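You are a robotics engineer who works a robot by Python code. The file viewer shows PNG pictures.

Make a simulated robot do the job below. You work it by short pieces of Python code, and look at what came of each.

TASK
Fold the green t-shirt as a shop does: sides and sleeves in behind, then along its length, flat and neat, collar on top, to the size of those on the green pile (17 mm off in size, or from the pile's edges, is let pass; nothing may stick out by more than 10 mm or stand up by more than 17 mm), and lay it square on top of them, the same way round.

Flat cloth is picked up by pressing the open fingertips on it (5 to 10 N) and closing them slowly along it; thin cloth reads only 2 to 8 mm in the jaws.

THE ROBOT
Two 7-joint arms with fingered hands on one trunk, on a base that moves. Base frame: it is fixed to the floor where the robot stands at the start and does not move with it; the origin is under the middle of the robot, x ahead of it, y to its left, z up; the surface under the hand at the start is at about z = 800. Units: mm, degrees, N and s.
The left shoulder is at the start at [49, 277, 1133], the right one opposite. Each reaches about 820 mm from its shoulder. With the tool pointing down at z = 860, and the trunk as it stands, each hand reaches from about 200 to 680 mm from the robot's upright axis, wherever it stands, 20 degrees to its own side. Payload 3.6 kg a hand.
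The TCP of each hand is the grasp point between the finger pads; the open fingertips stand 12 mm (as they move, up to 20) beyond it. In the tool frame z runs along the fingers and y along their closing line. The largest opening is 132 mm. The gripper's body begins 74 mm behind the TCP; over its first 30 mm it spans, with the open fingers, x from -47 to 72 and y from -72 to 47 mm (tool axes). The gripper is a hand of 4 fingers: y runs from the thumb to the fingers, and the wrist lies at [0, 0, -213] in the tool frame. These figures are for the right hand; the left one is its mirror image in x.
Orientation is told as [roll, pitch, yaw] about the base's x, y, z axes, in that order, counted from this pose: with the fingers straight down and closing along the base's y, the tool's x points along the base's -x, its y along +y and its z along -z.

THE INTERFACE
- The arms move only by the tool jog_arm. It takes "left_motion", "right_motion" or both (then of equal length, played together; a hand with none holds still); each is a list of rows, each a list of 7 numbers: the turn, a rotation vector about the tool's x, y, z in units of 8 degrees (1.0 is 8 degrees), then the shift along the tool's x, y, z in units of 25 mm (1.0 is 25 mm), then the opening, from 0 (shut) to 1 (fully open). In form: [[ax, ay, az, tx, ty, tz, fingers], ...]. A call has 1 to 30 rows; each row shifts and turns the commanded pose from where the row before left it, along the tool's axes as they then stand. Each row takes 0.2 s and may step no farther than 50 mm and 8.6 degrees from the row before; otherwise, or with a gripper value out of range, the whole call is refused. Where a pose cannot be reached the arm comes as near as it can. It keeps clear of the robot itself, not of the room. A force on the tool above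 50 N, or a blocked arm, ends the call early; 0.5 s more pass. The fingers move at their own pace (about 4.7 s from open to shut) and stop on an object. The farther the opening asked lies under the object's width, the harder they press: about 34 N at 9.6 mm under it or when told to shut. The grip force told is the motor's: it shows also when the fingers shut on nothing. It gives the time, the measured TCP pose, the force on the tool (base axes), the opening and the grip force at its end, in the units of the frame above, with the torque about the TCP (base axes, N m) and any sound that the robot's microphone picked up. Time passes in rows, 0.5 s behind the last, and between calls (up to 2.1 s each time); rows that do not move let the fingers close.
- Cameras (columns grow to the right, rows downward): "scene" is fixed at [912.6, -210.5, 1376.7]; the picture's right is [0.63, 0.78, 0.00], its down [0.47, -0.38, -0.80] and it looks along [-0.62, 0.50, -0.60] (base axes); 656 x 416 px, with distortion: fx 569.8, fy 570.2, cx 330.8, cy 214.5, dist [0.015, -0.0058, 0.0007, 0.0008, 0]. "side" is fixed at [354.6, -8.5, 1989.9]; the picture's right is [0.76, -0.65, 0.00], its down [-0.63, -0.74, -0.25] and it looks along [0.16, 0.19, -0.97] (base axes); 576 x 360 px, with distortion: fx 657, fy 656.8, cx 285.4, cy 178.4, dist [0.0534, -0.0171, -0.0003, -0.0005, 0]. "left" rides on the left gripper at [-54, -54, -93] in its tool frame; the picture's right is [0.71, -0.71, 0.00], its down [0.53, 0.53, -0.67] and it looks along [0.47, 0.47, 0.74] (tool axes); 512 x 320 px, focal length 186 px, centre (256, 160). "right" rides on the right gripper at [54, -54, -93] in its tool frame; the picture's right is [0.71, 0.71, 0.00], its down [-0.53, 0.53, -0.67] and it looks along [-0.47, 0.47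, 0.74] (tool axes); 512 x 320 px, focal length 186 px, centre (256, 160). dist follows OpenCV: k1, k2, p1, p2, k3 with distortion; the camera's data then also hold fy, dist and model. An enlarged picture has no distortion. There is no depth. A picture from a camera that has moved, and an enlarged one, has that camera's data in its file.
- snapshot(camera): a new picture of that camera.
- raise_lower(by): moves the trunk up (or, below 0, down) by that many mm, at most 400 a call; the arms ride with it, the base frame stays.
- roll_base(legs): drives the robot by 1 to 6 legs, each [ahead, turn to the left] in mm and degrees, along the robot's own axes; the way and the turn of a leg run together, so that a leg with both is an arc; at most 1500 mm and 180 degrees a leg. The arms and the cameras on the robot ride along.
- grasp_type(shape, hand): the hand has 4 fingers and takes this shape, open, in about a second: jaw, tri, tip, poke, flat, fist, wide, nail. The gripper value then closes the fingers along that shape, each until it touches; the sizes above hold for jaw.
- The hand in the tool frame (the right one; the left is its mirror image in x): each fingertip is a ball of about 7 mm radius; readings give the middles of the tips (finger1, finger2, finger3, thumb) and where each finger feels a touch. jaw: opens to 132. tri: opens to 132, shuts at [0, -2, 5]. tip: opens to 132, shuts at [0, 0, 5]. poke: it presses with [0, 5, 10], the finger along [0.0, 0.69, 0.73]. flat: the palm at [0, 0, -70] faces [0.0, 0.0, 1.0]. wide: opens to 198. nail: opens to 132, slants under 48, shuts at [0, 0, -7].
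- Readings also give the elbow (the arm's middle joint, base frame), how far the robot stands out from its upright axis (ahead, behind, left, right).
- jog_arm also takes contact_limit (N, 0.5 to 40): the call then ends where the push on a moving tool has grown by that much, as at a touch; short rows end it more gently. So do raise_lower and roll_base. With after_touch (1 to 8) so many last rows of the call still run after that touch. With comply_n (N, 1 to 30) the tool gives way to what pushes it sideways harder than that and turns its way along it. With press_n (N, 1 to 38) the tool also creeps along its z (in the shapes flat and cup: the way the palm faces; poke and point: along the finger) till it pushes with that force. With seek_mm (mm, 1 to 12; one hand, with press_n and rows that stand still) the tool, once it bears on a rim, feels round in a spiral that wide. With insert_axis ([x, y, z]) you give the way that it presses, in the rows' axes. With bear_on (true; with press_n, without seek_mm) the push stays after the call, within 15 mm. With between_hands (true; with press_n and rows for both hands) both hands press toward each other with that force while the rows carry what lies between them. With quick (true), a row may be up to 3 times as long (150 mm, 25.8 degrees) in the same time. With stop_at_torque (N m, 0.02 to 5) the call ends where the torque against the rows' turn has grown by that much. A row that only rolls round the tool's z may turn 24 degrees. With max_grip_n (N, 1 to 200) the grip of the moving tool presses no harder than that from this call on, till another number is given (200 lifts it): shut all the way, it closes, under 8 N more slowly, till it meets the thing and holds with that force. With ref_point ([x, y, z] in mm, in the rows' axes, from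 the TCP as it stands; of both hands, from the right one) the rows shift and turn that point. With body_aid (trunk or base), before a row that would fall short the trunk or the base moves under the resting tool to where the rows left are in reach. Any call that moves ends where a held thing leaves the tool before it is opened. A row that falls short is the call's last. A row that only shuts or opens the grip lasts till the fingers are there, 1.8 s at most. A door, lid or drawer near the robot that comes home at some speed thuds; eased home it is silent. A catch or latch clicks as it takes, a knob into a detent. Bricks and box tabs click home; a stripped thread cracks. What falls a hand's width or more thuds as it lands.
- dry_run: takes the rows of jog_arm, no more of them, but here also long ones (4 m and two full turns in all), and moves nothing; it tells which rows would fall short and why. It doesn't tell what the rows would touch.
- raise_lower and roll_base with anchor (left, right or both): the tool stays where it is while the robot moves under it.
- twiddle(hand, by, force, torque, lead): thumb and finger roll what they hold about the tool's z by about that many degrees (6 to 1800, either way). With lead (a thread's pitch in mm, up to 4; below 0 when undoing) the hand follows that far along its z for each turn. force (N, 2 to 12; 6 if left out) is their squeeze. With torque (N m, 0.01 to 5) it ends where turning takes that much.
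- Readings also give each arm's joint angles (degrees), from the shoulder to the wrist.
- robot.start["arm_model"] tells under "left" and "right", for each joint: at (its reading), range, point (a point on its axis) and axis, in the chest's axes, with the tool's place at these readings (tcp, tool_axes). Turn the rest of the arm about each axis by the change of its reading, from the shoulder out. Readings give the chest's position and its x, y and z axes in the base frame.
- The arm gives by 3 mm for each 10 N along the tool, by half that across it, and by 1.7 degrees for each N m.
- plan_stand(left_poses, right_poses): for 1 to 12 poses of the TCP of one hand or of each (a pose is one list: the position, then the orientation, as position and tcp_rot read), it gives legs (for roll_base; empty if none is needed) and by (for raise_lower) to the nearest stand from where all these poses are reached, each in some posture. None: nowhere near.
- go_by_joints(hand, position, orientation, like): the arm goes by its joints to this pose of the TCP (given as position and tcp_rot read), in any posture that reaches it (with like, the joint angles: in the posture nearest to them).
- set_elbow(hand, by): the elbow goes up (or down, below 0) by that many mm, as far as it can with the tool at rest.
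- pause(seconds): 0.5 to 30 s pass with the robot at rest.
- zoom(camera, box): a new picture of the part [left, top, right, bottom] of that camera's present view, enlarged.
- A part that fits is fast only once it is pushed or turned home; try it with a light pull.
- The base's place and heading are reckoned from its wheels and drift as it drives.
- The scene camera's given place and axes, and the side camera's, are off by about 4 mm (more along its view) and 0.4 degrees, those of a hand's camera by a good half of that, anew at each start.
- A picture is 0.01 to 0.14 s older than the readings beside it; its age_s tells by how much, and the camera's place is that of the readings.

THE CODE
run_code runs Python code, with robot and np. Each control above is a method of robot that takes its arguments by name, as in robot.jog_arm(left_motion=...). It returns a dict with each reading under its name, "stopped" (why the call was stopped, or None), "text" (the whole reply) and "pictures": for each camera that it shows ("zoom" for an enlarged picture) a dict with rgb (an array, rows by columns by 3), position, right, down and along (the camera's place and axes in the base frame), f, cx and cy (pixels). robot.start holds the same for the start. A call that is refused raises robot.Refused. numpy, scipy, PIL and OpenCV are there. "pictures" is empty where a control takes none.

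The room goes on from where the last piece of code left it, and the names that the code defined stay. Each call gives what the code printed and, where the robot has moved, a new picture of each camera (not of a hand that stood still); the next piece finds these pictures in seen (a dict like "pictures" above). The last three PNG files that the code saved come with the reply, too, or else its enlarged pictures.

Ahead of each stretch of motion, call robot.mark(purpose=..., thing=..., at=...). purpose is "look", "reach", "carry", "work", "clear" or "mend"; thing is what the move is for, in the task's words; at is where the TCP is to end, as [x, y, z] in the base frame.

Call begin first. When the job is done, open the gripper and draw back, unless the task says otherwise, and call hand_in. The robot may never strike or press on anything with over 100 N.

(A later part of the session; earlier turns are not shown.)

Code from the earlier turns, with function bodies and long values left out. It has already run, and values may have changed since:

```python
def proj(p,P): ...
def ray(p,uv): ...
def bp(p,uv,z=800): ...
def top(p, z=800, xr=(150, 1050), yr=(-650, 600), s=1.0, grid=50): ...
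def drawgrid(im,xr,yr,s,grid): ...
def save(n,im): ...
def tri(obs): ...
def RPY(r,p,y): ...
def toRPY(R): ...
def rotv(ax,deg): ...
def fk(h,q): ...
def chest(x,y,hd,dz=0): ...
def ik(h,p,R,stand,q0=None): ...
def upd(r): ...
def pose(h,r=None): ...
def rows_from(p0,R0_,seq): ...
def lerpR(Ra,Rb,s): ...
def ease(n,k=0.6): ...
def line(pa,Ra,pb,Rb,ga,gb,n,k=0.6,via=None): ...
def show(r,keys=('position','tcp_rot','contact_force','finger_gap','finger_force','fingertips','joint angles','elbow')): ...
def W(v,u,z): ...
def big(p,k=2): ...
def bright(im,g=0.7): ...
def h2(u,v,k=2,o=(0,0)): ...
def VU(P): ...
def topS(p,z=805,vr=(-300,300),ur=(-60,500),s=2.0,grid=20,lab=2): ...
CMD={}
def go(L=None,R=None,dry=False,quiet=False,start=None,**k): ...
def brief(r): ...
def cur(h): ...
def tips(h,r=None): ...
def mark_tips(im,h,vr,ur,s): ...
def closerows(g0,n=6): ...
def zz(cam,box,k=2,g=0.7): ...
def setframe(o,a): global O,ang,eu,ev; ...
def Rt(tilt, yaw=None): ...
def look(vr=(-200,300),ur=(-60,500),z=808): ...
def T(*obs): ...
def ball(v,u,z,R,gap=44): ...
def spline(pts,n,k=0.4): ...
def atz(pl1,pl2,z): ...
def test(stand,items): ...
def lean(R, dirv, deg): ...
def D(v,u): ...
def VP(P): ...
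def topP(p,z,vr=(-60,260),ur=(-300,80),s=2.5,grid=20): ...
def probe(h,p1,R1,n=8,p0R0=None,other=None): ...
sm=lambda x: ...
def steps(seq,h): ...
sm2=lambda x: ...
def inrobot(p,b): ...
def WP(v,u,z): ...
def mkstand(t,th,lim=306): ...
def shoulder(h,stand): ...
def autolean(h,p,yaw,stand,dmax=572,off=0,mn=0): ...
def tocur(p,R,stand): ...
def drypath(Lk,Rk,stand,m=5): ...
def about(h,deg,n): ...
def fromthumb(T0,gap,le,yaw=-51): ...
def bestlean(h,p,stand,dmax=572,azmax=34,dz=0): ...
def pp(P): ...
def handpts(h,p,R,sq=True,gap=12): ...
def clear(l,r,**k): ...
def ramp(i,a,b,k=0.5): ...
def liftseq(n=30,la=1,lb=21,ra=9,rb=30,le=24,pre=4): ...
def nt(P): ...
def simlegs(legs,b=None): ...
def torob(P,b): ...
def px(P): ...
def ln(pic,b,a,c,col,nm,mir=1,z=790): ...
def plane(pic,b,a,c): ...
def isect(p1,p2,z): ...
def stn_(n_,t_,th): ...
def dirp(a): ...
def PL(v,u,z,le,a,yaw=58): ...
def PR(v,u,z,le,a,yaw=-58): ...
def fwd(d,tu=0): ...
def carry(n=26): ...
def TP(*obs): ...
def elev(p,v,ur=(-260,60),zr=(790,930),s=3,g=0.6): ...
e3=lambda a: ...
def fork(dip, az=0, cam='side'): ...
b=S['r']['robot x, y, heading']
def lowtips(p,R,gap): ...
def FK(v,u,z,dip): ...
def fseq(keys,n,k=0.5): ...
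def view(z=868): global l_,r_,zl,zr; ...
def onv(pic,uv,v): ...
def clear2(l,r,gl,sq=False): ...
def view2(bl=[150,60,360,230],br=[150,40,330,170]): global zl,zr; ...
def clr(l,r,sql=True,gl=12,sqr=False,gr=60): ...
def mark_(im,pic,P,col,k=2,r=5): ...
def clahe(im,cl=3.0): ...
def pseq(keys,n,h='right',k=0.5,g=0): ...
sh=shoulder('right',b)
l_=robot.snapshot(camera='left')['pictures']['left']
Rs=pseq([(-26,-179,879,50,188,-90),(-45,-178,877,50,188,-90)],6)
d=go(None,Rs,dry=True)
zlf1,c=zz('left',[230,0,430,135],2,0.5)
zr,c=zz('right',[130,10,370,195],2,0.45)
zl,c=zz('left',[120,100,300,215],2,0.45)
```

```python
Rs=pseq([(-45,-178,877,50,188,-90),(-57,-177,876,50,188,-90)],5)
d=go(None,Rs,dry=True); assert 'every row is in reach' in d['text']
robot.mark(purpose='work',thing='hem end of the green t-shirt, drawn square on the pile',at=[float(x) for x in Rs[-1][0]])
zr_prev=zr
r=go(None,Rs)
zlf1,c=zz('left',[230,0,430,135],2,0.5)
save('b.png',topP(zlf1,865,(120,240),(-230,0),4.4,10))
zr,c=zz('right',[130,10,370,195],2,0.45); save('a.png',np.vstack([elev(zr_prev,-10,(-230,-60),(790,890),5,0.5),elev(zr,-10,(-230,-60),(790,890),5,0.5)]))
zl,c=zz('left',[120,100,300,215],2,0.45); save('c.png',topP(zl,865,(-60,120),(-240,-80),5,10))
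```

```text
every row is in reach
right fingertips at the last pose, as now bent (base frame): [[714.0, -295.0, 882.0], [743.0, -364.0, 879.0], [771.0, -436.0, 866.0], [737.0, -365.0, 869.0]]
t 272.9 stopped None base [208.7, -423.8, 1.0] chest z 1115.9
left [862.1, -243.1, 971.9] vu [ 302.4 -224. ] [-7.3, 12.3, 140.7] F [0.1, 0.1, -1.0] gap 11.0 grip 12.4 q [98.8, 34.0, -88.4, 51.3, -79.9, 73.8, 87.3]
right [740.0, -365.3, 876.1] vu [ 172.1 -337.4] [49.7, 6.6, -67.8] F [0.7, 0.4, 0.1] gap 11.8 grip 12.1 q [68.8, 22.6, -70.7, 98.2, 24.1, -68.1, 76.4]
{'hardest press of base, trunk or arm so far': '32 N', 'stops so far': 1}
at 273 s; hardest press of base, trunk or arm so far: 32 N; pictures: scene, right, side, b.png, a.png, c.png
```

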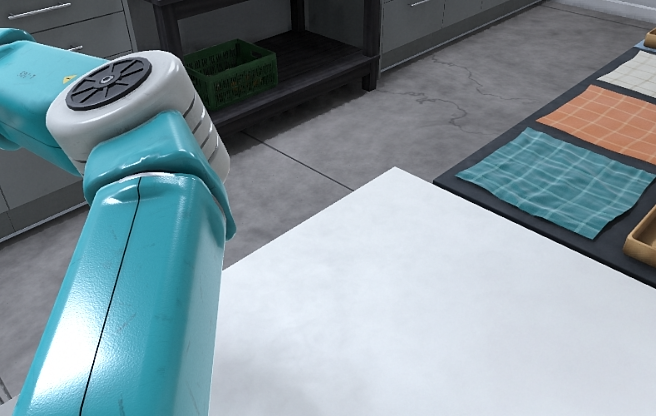

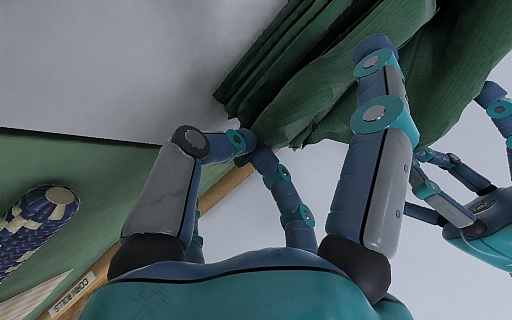

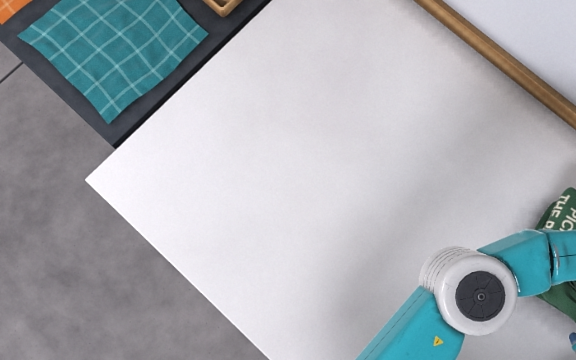

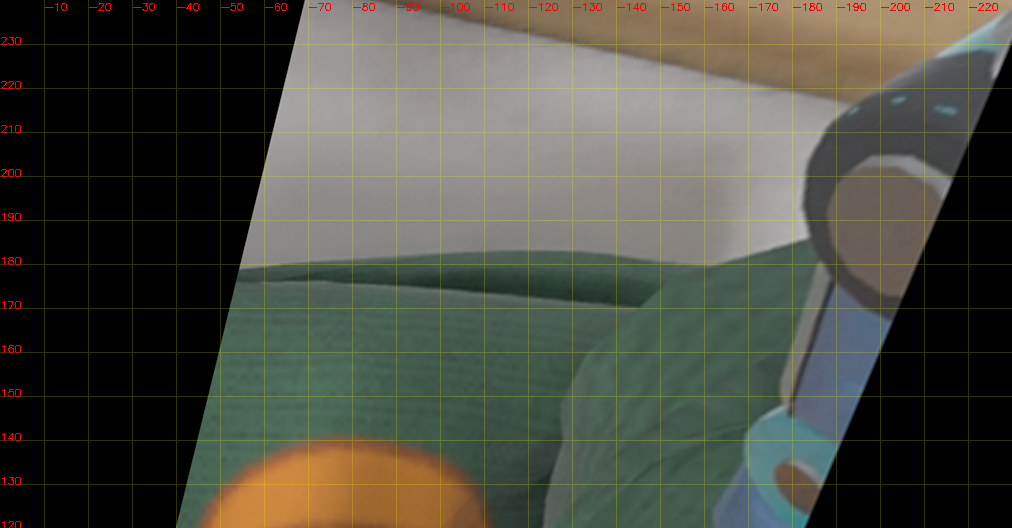

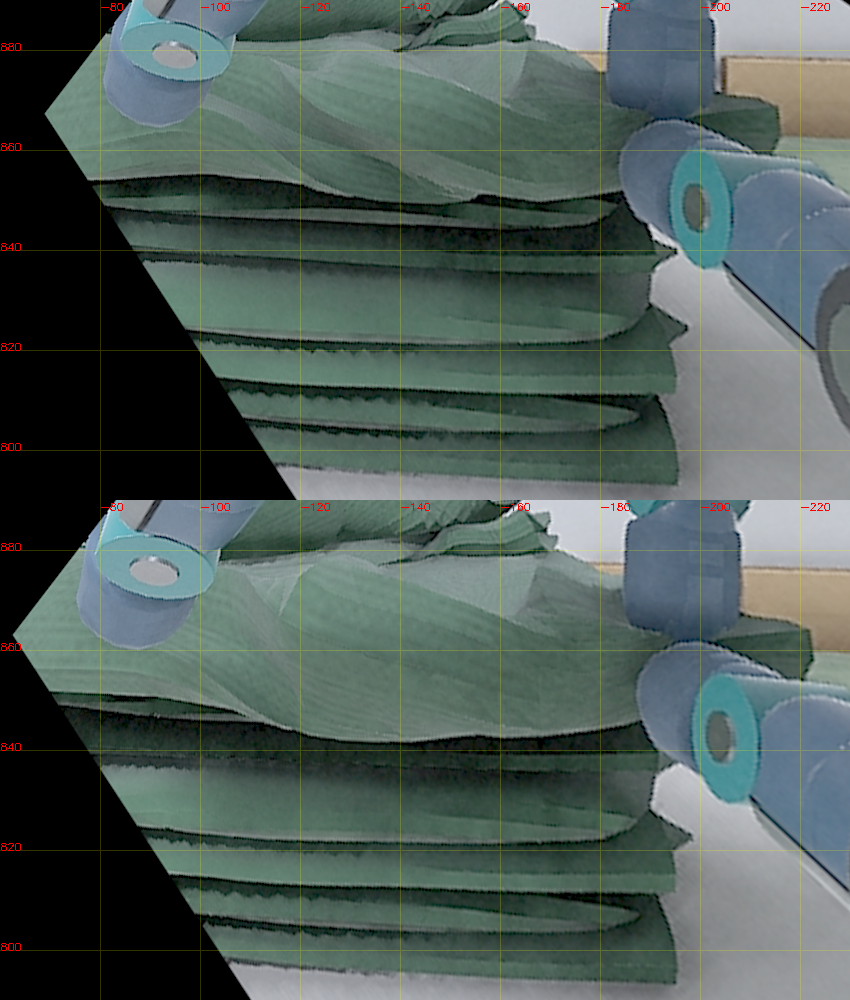

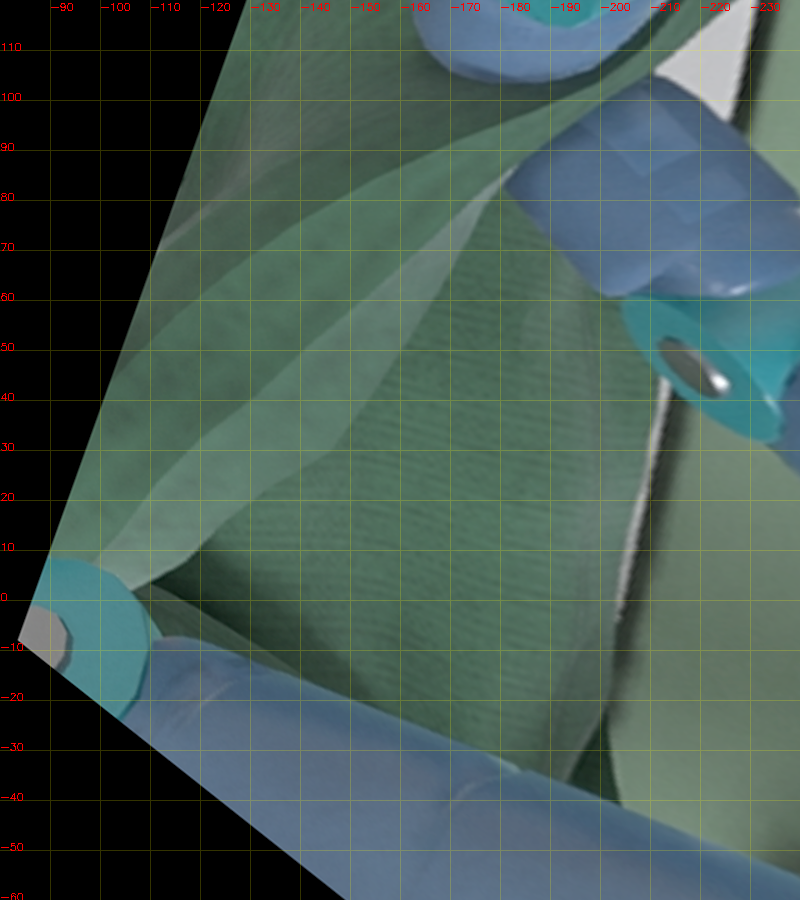

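```python
Rs=pseq([(-57,-177,876,50,188,-90),(-42,-177,897,50,188,-90),(-8,-178,912,52,188,-90),(28,-179,903,54,188,-90),(52,-180,886,54,188,-90),(50,-180,875,52,188,-90)],18)
print(steps(Rs,'right'),[clr(pose('left'),r,gr=12,sqr=True) for r in Rs][-6:])
d=go(None,Rs,dry=True); assert 'every row is in reach' in d['text']
robot.mark(purpose='work',thing='near hem flap of the green t-shirt, folded in',at=[float(x) for x in Rs[-1][0]])
r=go(None,Rs)
zr,c=zz('right',[130,10,370,195],2,0.45); save('a.png',c)
zr0,c=zz('right',[150,0,450,170],2,0.45); save('b.png',elev(zr0,15,(-220,-60),(830,930),6,0.5))
zl,c=zz('left',[120,100,300,215],2,0.45); save('c.png',topP(zl,868,(-60,120),(-240,-80),5,10))
```

```text
(np.float64(1.1), np.float64(10.2)) [52.2, 54.0, 56.4, 59.1, 62.1, 64.8]
every row is in reach
right fingertips at the last pose, as now bent (base frame): [[816.0, -262.0, 881.0], [845.0, -331.0, 878.0], [873.0, -403.0, 865.0], [839.0, -332.0, 868.0]]
t 276.9 stopped None base [208.7, -423.8, 1.0] chest z 1114.7
left [862.1, -243.0, 972.1] vu [ 302.4 -223.9] [-7.3, 12.3, 140.7] F [0.2, -0.1, -0.8] gap 11.0 grip 12.0 q [98.9, 34.1, -88.4, 51.3, -79.9, 73.9, 87.3]
right [841.2, -332.2, 874.6] vu [ 275.3 -311.4] [51.5, 6.3, -67.5] F [0.4, 0.2, 0.4] gap 11.8 grip 12.2 q [75.5, 12.7, -70.0, 66.9, 31.0, -50.4, 65.4]
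{'hardest press of base, trunk or arm so far': '32 N', 'stops so far': 1}
at 277 s; hardest press of base, trunk or arm so far: 32 N; pictures: scene, right, side, a.png, b.png, c.png
```

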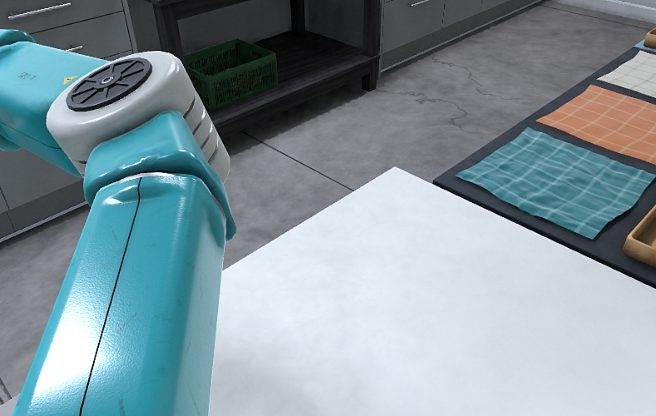

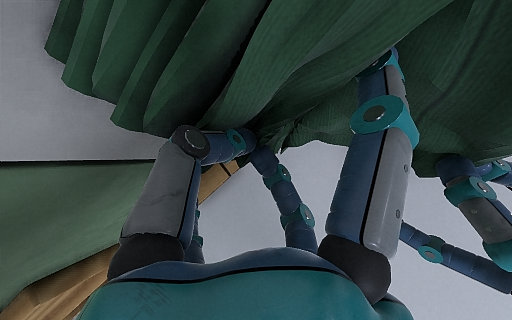

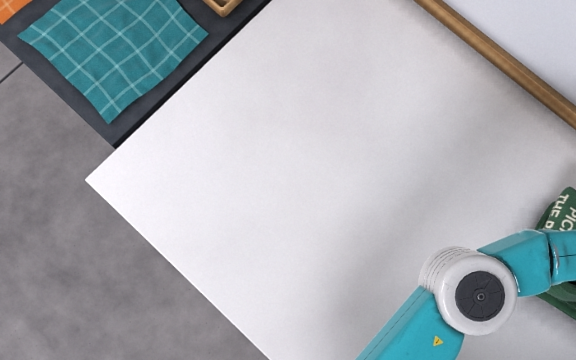

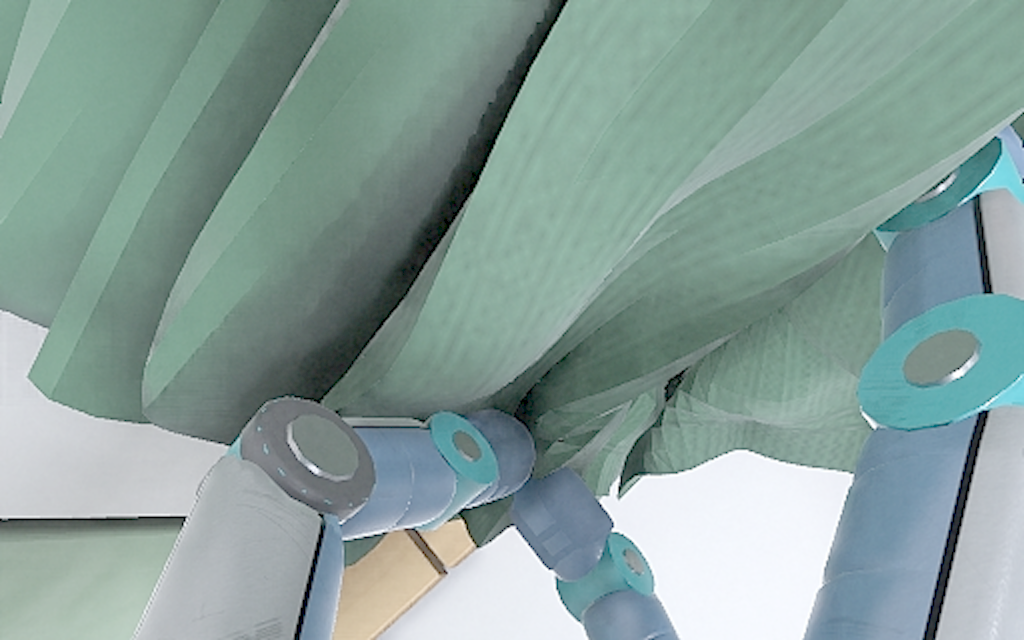

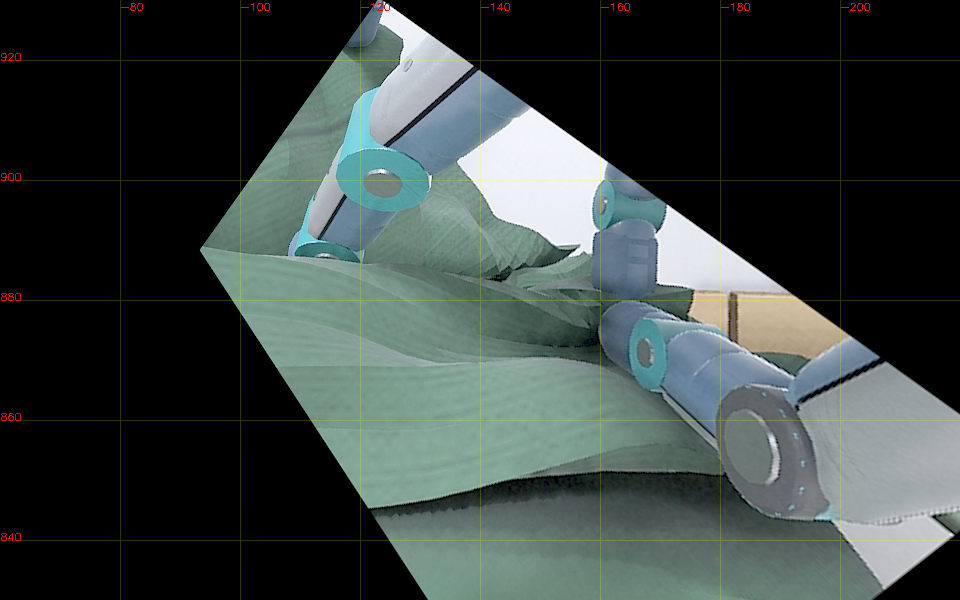

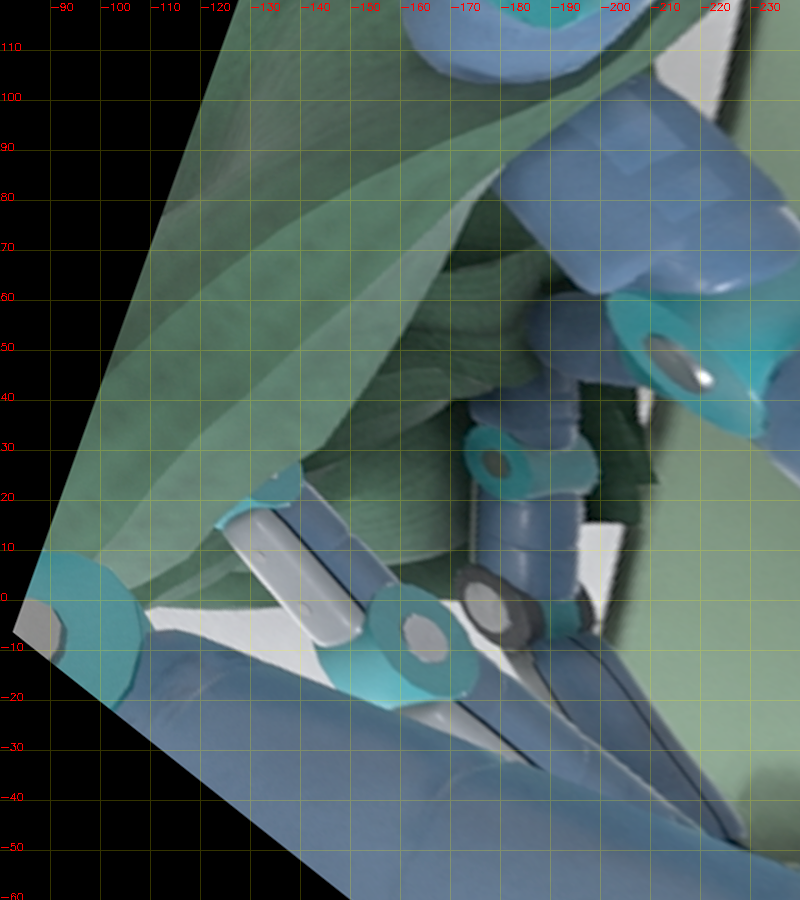

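```python
CMD['left']=CMD['right']=None
p0=PR(50,-180,876,52,188,yaw=-90); p1=PR(49,-180,880,52,188,yaw=-90)
Rs=[(p0[0],p0[1],0.16),(p0[0],p0[1],0.19),(p1[0],p1[1],0.22)]+pseq([(49,-180,880,52,188,-90,0.22),(40,-184,905,46,188,-88,0.25),(12,-196,945,26,195,-75,0.25)],10)
print(steps(Rs,'right'),[clr(pose('left'),r,gr=33) for r in Rs])
d=go(None,Rs,dry=True)
p,R,g=Rs[-1]; cam=p+R@np.array([54,-54,-93]); print(VP(cam),cam)
for p,R,g in Rs[::4]+[Rs[-1]]:
    w=p-213*R[:,2]; print(np.linalg.norm(w-sh).round(), np.degrees(np.arctan2(*(w-sh)[1::-1])).round(1))
```

```text
(np.float64(4.4), np.float64(9.8)) [59.4, 59.4, 57.2, 55.0, 52.2, 49.0, 45.7, 43.2, 41.5, 40.3, 39.4, 38.7, 38.2]
every row is in reach
right fingertips at the last pose, as now bent (base frame): [[770.0, -298.0, 942.0], [815.0, -358.0, 947.0], [856.0, -425.0, 943.0], [807.0, -364.0, 940.0]]
[[ -88.2 -167. ]] [ 706.55463883 -366.83123575 1004.91580438]
534.0 33.7
529.0 33.6
531.0 32.6
549.0 31.0
549.0 31.0
at 277 s; hardest press of base, trunk or arm so far: 32 N; pictures: scene, side
```

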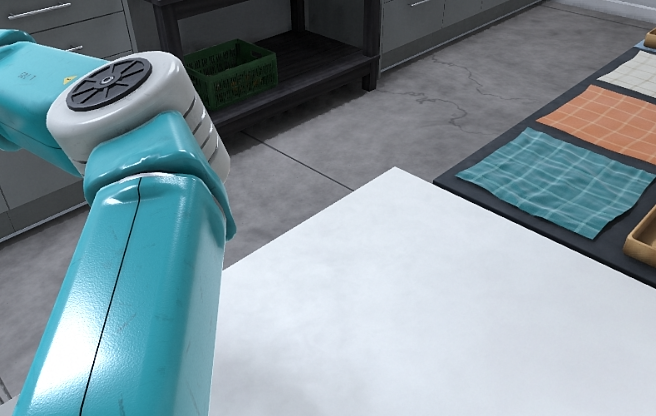

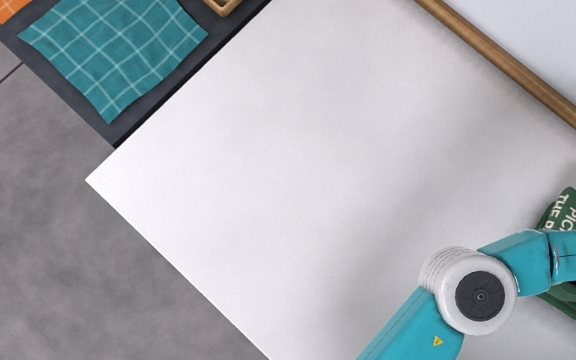

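```python
robot.mark(purpose='clear',thing='near hem flap of the green t-shirt',at=[float(x) for x in Rs[-1][0]])
r=go(None,Rs)
zr,c=zz('right',[140,0,400,190],2,0.45); save('a.png',c)
save('b.png',topP(zr,868,(-40,140),(-240,-40),5,20))
zl,c=zz('left',[120,100,300,215],2,0.45); save('c.png',topP(zl,868,(-60,120),(-240,-80),5,10))
```

```text
t 280.5 stopped None base [208.7, -423.8, 1.0] chest z 1115.2
left [862.0, -243.2, 971.9] vu [ 302.3 -224.1] [-7.3, 12.3, 140.7] F [0.5, -0.2, -0.7] gap 11.0 grip 12.4 q [98.9, 34.0, -88.4, 51.3, -79.9, 73.9, 87.3]
right [810.5, -361.1, 945.4] vu [ 242.7 -338.1] [26.0, 0.2, -55.5] F [0.5, 0.3, -0.1] gap 32.9 grip 0.0 q [89.1, 15.1, -64.7, 59.6, 70.3, -72.0, 28.8]
{'hardest press of base, trunk or arm so far': '32 N', 'stops so far': 1}
at 280 s; hardest press of base, trunk or arm so far: 32 N; pictures: scene, right, side, a.png, b.png, c.png
```

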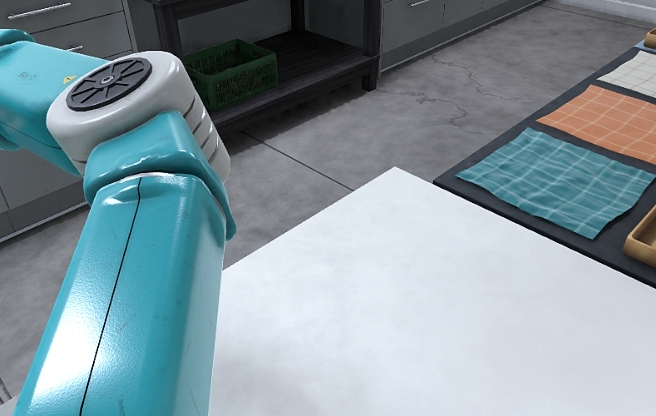

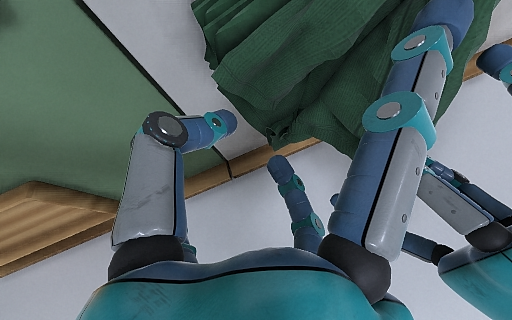

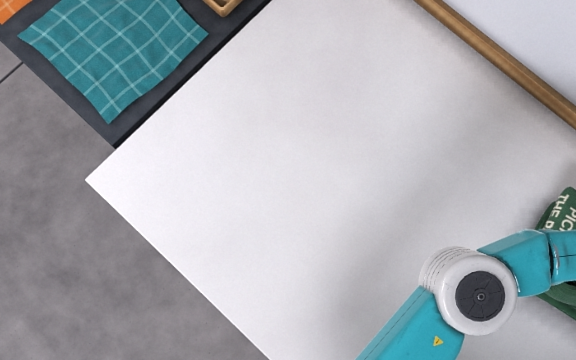

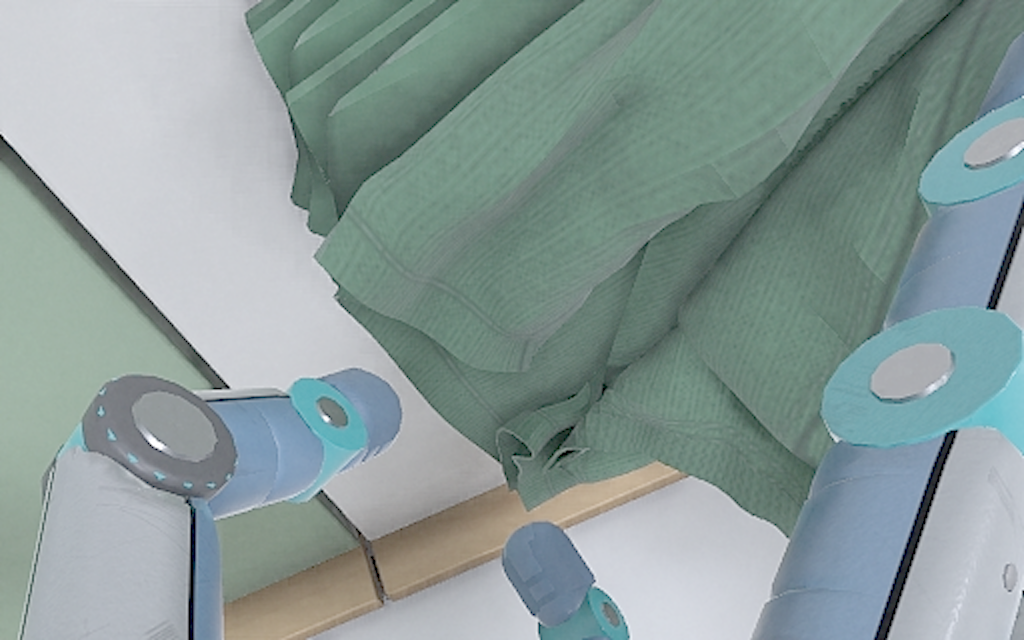

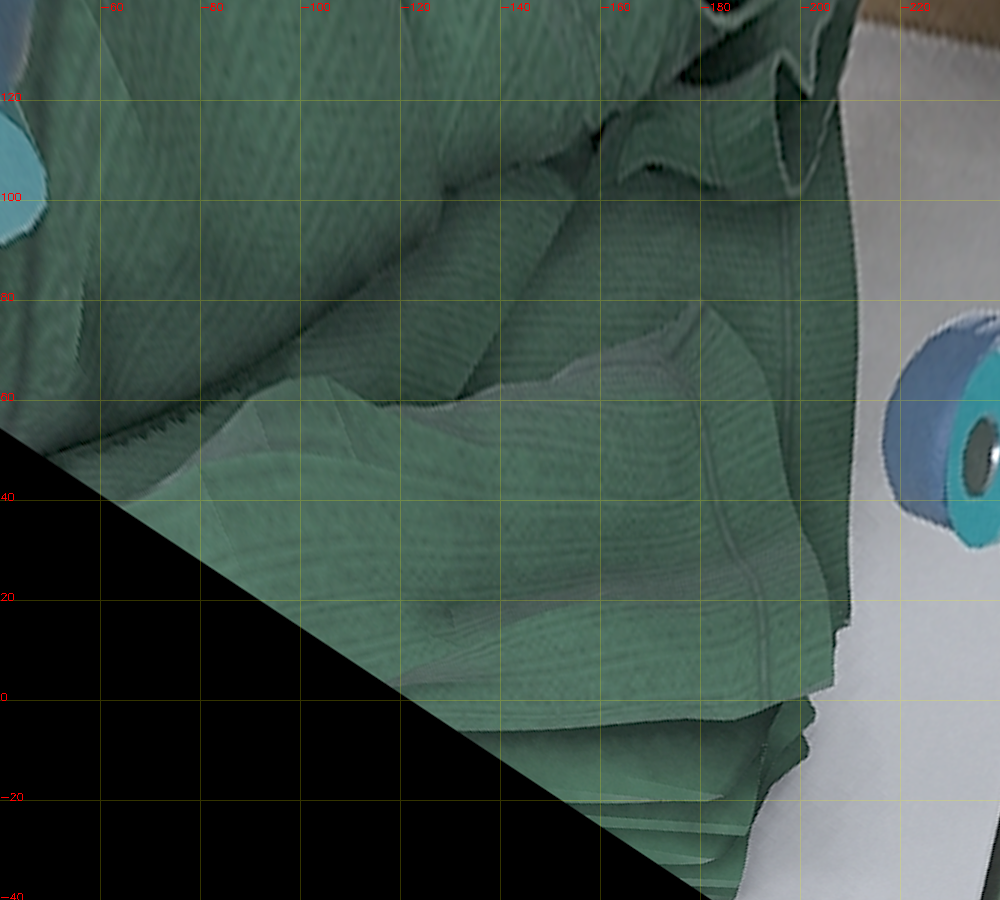

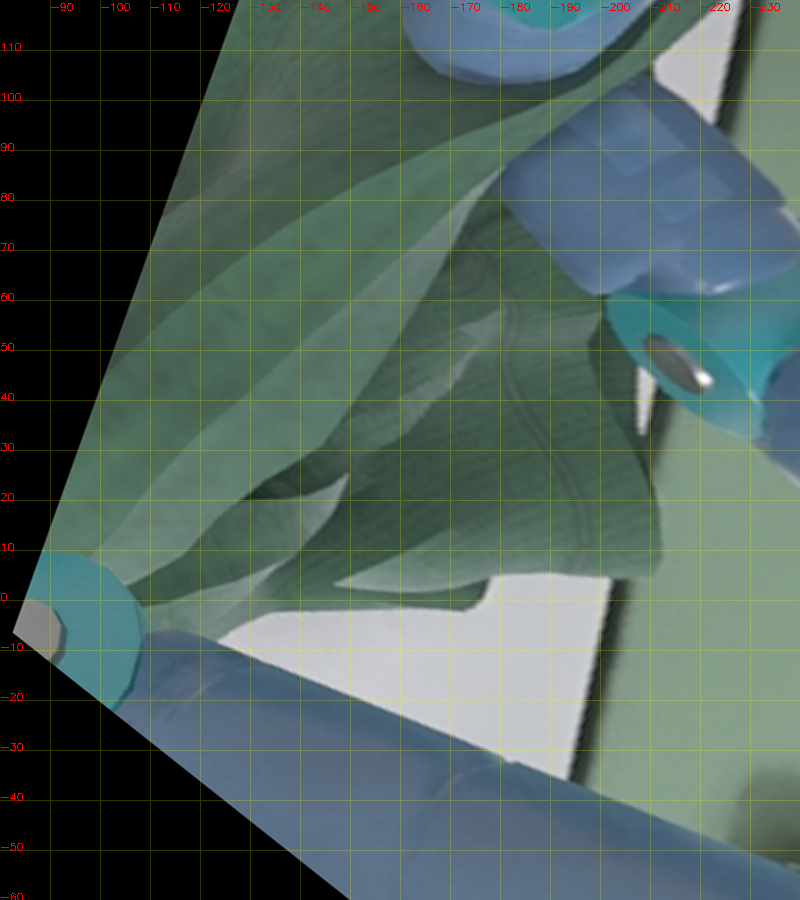

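```python
zrA,c=zz('right',[260,0,410,100],2,0.45); save('a.png',clahe(c,2))
zlA,c=zz('left',[135,105,245,180],2,0.45); save('b.png',clahe(c,2))
print(VP(zrA['position']),zrA['position'])
```

```text
[[ -87.1 -168.2]] [ 708.  -367.6 1005. ]
at 280 s; hardest press of base, trunk or arm so far: 32 N; pictures: a.png, b.png
```

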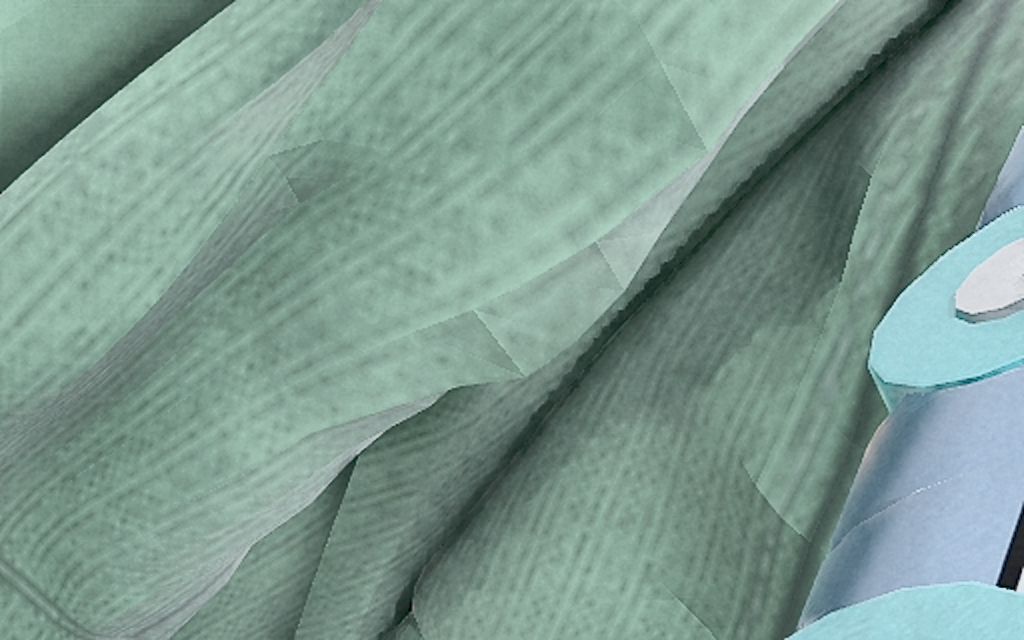

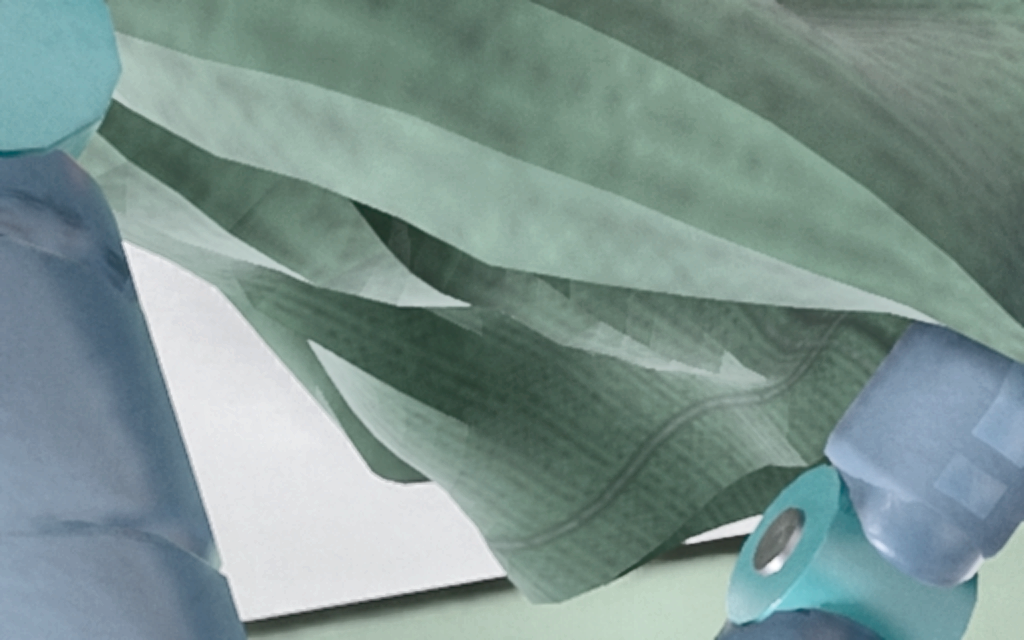

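```python
for a in [(522,377),(627,290),(705,150),(475,312),(595,240)]:
    for c_ in [(470,305),(310,285),(400,303),(355,200),(410,265),(105,135)]:
        v=TP((zrA,a),(zlA,c_))
        if max(abs(x) for r in v[2] for x in r)<10: print(a,c_,v)
# hem stitch points
zrB,c=zz('right',[200,30,320,115],2,0.45); save('a.png',clahe(c,2))
im=np.ascontiguousarray(clahe(bright(big(zlA,2),0.45),2))
o=np.array(zrA['position'],float)
for a,col in [((522,377),(255,0,0)),((627,290),(255,255,0)),((705,150),(0,255,255)),((360,455),(255,0,255)),((250,545),(255,255,255))]:
    for z in (865,875,885,895,905):
        P=np.ravel(bp(zrA,h2(*a),z)); mark_(im,zlA,P,col,r=3 if z!=885 else 7)
save('b.png',im)
```

```text
(522, 377) (400, 303) ([30.2, -121.6], 900.8, [(-4.8, 9.3), (-8.0, -4.7)])
(522, 377) (410, 265) ([32.9, -119.8], 897.8, [(-3.1, 6.0), (-5.3, -3.1)])
(475, 312) (310, 285) ([21.4, -121.8], 895.1, [(1.8, -3.4), (2.9, 1.7)])
(475, 312) (355, 200) ([28.8, -118.2], 887.3, [(2.8, -5.3), (4.6, 2.8)])
at 280 s; hardest press of base, trunk or arm so far: 32 N; pictures: a.png, b.png
```

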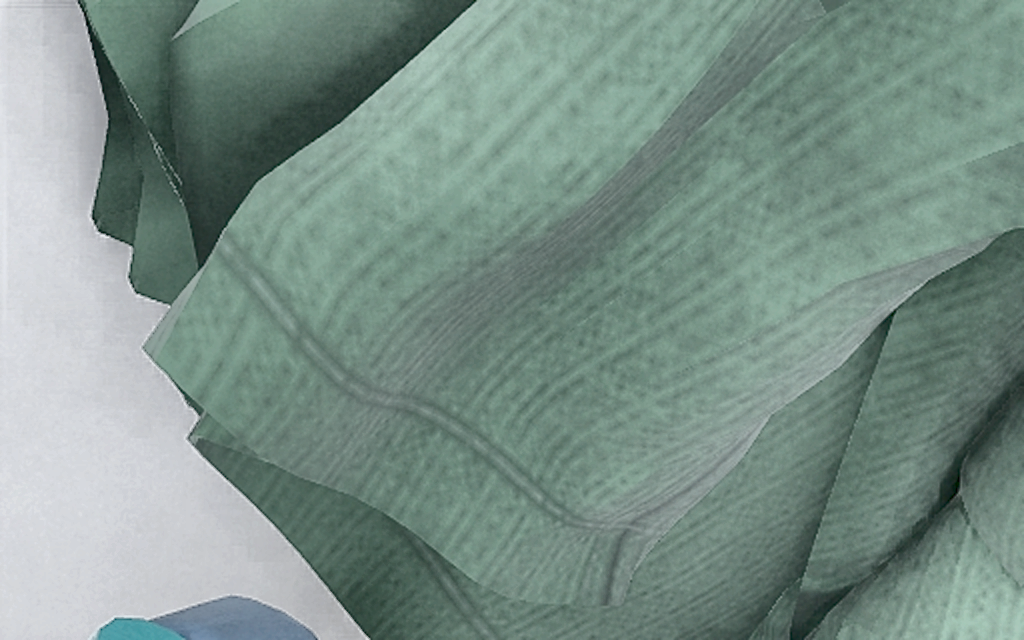

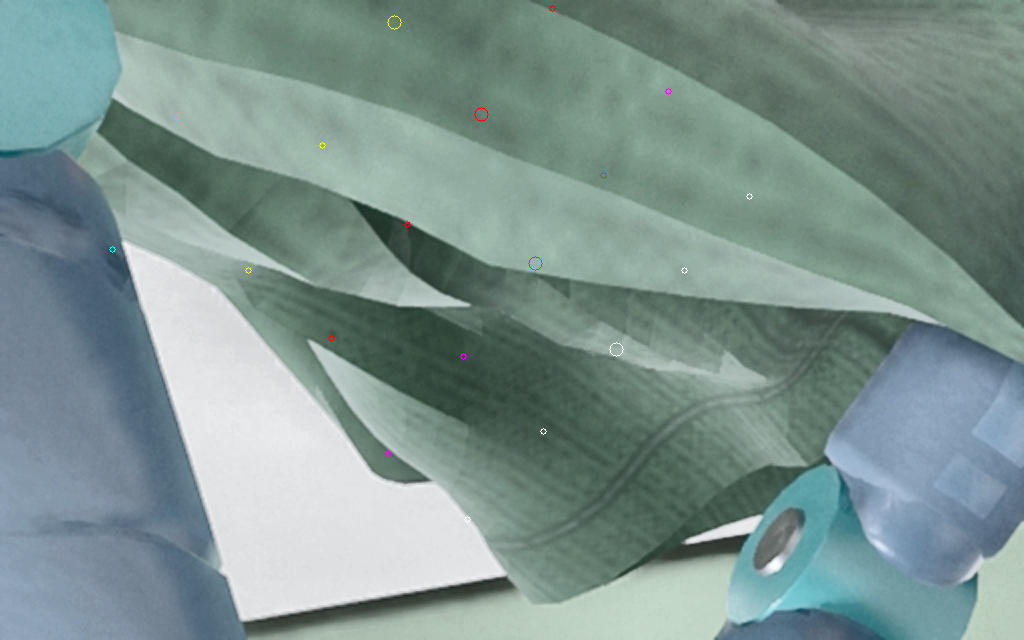

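```python
CMD['left']=CMD['right']=None
pr,Rr=pose('right')
for key in [(-8,-128,922,46,188,-90),(25,-125,888,44,188,-90),(35,-125,898,56,188,-90),(58,-125,885,60,188,-90),(50,-125,876,56,188,-90)]:
    P=PR(*key[:5],yaw=key[5]); w=P[0]-213*P[1][:,2]
    print(key,clr(pose('left'),P,gr=30),clr(pose('left'),P,gr=12,sqr=True),np.linalg.norm(w-sh).round(), np.degrees(np.arctan2(*(w-sh)[1::-1])).round(1))
PG=PR(-8,-128,922,46,188,yaw=-90)
Rs=line(pr,Rr,*PG,0.25,0.25,9,via=WP(-12,-165,938))
print(steps(Rs,'right'),[clr(pose('left'),r,gr=33) for r in Rs]); d=go(None,Rs,dry=True)
print(VP(np.array(tips('left'))) if 'tips' in globals() else '')
```

```text
(-8, -128, 922, 46, 188, -90) 23.1 30.9 496.0 41.1
(25, -125, 888, 44, 188, -90) 20.8 29.3 538.0 39.9
(35, -125, 898, 56, 188, -90) 14.4 22.9 525.0 40.2
(58, -125, 885, 60, 188, -90) 16.9 24.7 545.0 39.5
(50, -125, 876, 56, 188, -90) 24.7 32.9 544.0 39.7
(np.float64(3.6), np.float64(11.1)) [35.9, 32.3, 28.5, 25.0, 22.6, 21.3, 21.0, 21.4, 21.8]
every row is in reach
right fingertips at the last pose, as now bent (base frame): [[729.0, -218.0, 937.0], [788.0, -297.0, 935.0], [800.0, -395.0, 919.0], [757.0, -306.0, 902.0]]
[[  62.4  -39.9]
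 [  93.5 -106.2]
 [ 138.5 -165.6]
 [ 106.   -99.1]]
at 280 s; hardest press of base, trunk or arm so far: 32 N; pictures: scene, side
```

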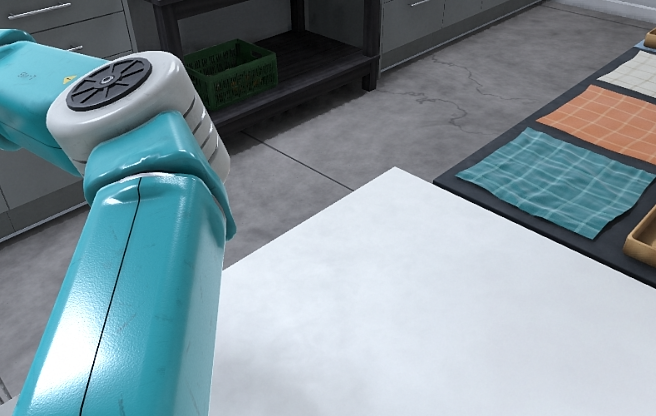

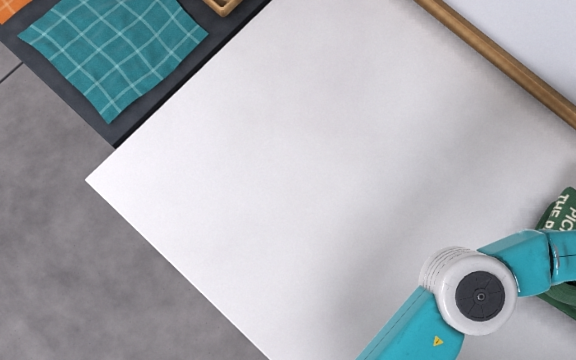

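```python
for key in [(-6,-138,920,46,200,-70),(27,-127,888,44,200,-70),(37,-127,898,56,200,-70),(60,-127,885,60,200,-70),(52,-127,876,56,200,-70)]:
    P=PR(*key[:5],yaw=key[5]); w=P[0]-213*P[1][:,2]
    print(key,clr(pose('left'),P,gr=30),clr(pose('left'),P,gr=12,sqr=True),np.linalg.norm(w-sh).round(), np.degrees(np.arctan2(*(w-sh)[1::-1])).round(1), [(VP(P[0]+P[1]@np.array([s*75,0,4]))[0].tolist(),round((P[0]+P[1]@np.array([s*75,0,4]))[2])) for s in (1,-1)])
PG=PR(-6,-138,920,46,200,yaw=-70)
Rs=line(pr,Rr,*PG,0.25,0.27,9,via=WP(-6,-168,938))
print(steps(Rs,'right'),[clr(pose('left'),r,gr=33) for r in Rs]); d=go(None,Rs,dry=True)
assert 'every row is in reach' in d['text']
robot.mark(purpose='reach',thing='arch in the near flap of the green t-shirt',at=[float(x) for x in Rs[-1][0]])
r=go(None,Rs)
zrC,c=zz('right',[150,0,400,170],2,0.45); save('a.png',clahe(c,2))
save('b.png',elev(zrC,25,(-220,-40),(830,930),5.5,0.5))
print(VP(zrC['position']),zrC['position'])
```

```text
(-6, -138, 920, 46, 200, -70) 22.8 30.9 492.0 36.2 [([-28.9, -66.5], 917), ([22.4, -207.5], 917)]
(27, -127, 888, 44, 200, -70) 18.3 27.2 537.0 36.3 [([4.0, -55.6], 885), ([55.3, -196.5], 885)]
(37, -127, 898, 56, 200, -70) 11.9 20.8 523.0 35.8 [([14.5, -55.4], 896), ([65.8, -196.3], 896)]
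(60, -127, 885, 60, 200, -70) 13.6 22.3 544.0 35.0 [([37.6, -55.3], 883), ([88.9, -196.3], 883)]
(52, -127, 876, 56, 200, -70) 21.6 30.6 543.0 35.3 [([29.5, -55.4], 874), ([80.8, -196.3], 874)]
(np.float64(3.1), np.float64(9.8)) [35.4, 31.0, 26.2, 22.0, 19.3, 18.4, 19.0, 20.3, 21.5]
every row is in reach
right fingertips at the last pose, as now bent (base frame): [[710.0, -242.0, 925.0], [790.0, -300.0, 933.0], [831.0, -390.0, 926.0], [765.0, -320.0, 900.0]]
t 282.5 stopped None base [208.7, -423.8, 1.0] chest z 1115.2
left [862.1, -243.1, 972.0] vu [ 302.4 -224. ] [-7.3, 12.3, 140.7] F [0.3, -0.5, -0.4] gap 11.0 grip 11.9 q [98.9, 34.0, -88.4, 51.3, -79.9, 73.9, 87.3]
right [773.6, -312.4, 919.6] vu [ 209.3 -286.9] [46.1, -0.2, -50.4] F [0.6, 0.2, 0.3] gap 35.3 grip 0.1 q [79.6, 18.1, -68.8, 81.9, 44.9, -57.3, 48.1]
{'hardest press of base, trunk or arm so far': '32 N', 'stops so far': 1}
[[-122.1 -123.8]] [ 660.2 -337.5  944.5]
at 283 s; hardest press of base, trunk or arm so far: 32 N; pictures: scene, right, side, a.png, b.png
```

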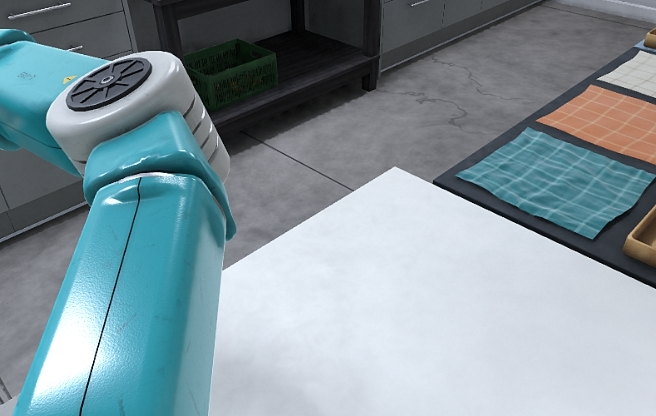

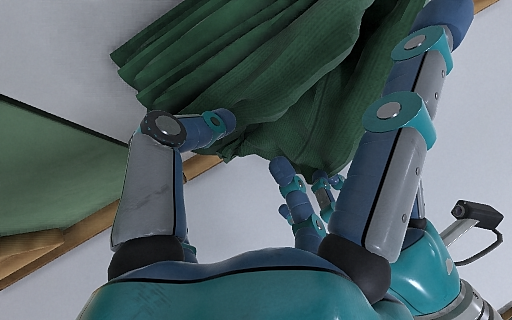

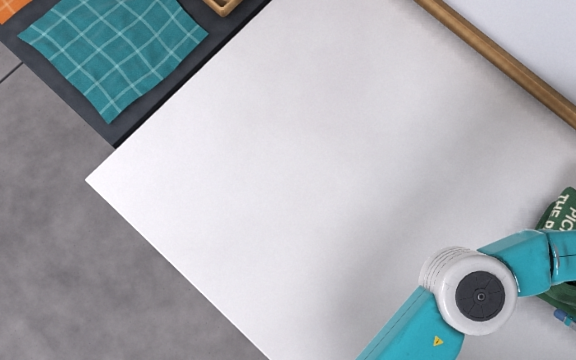

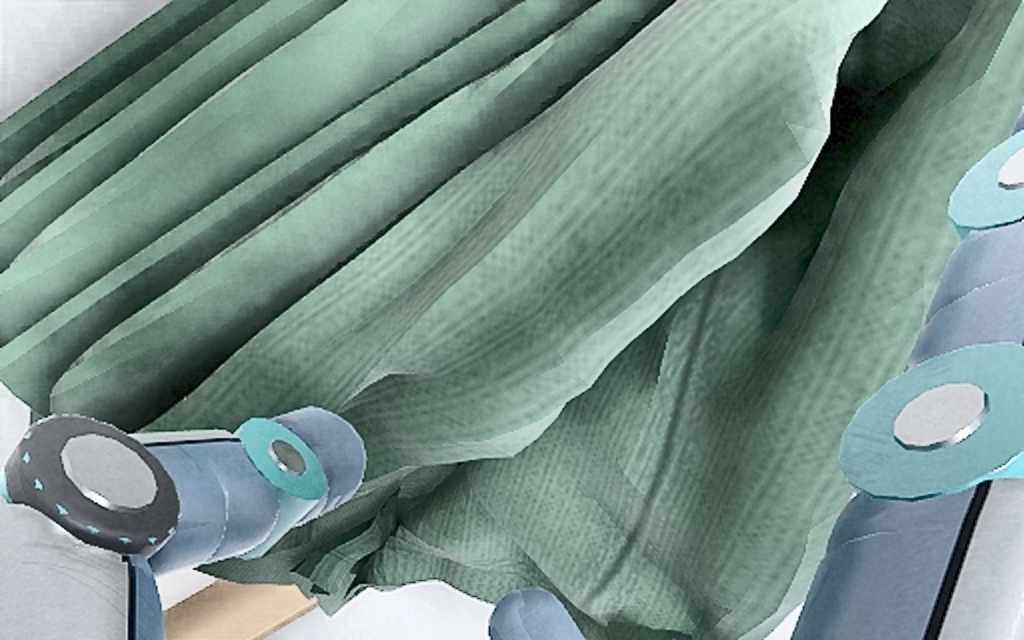

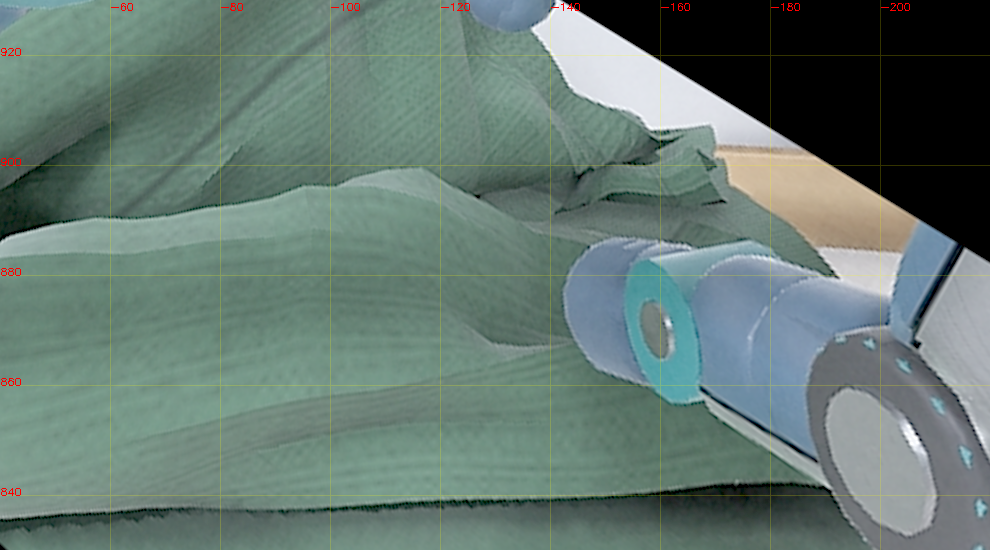

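```python
for a in [(522,377),(627,290),(705,150),(455,387),(360,455),(840,0)]:
    for c_ in [(515,455),(560,408),(590,385),(665,315),(720,265),(800,192),(830,130),(460,465),(400,475)]:
        v=TP((zrA,a),(zrC,c_))
        if max(abs(x) for r in v[2] for x in r)<5: print(a,c_,v)
r_=robot.snapshot(camera='right')['pictures']['right']
zrD,c=zz('right',[240,0,440,130],2,0.45); save('a.png',clahe(c,2))
save('b.png',elev(r_,5,(-220,30),(830,960),4,0.5))
```

```text
at 283 s; hardest press of base, trunk or arm so far: 32 N; pictures: a.png, b.png
```

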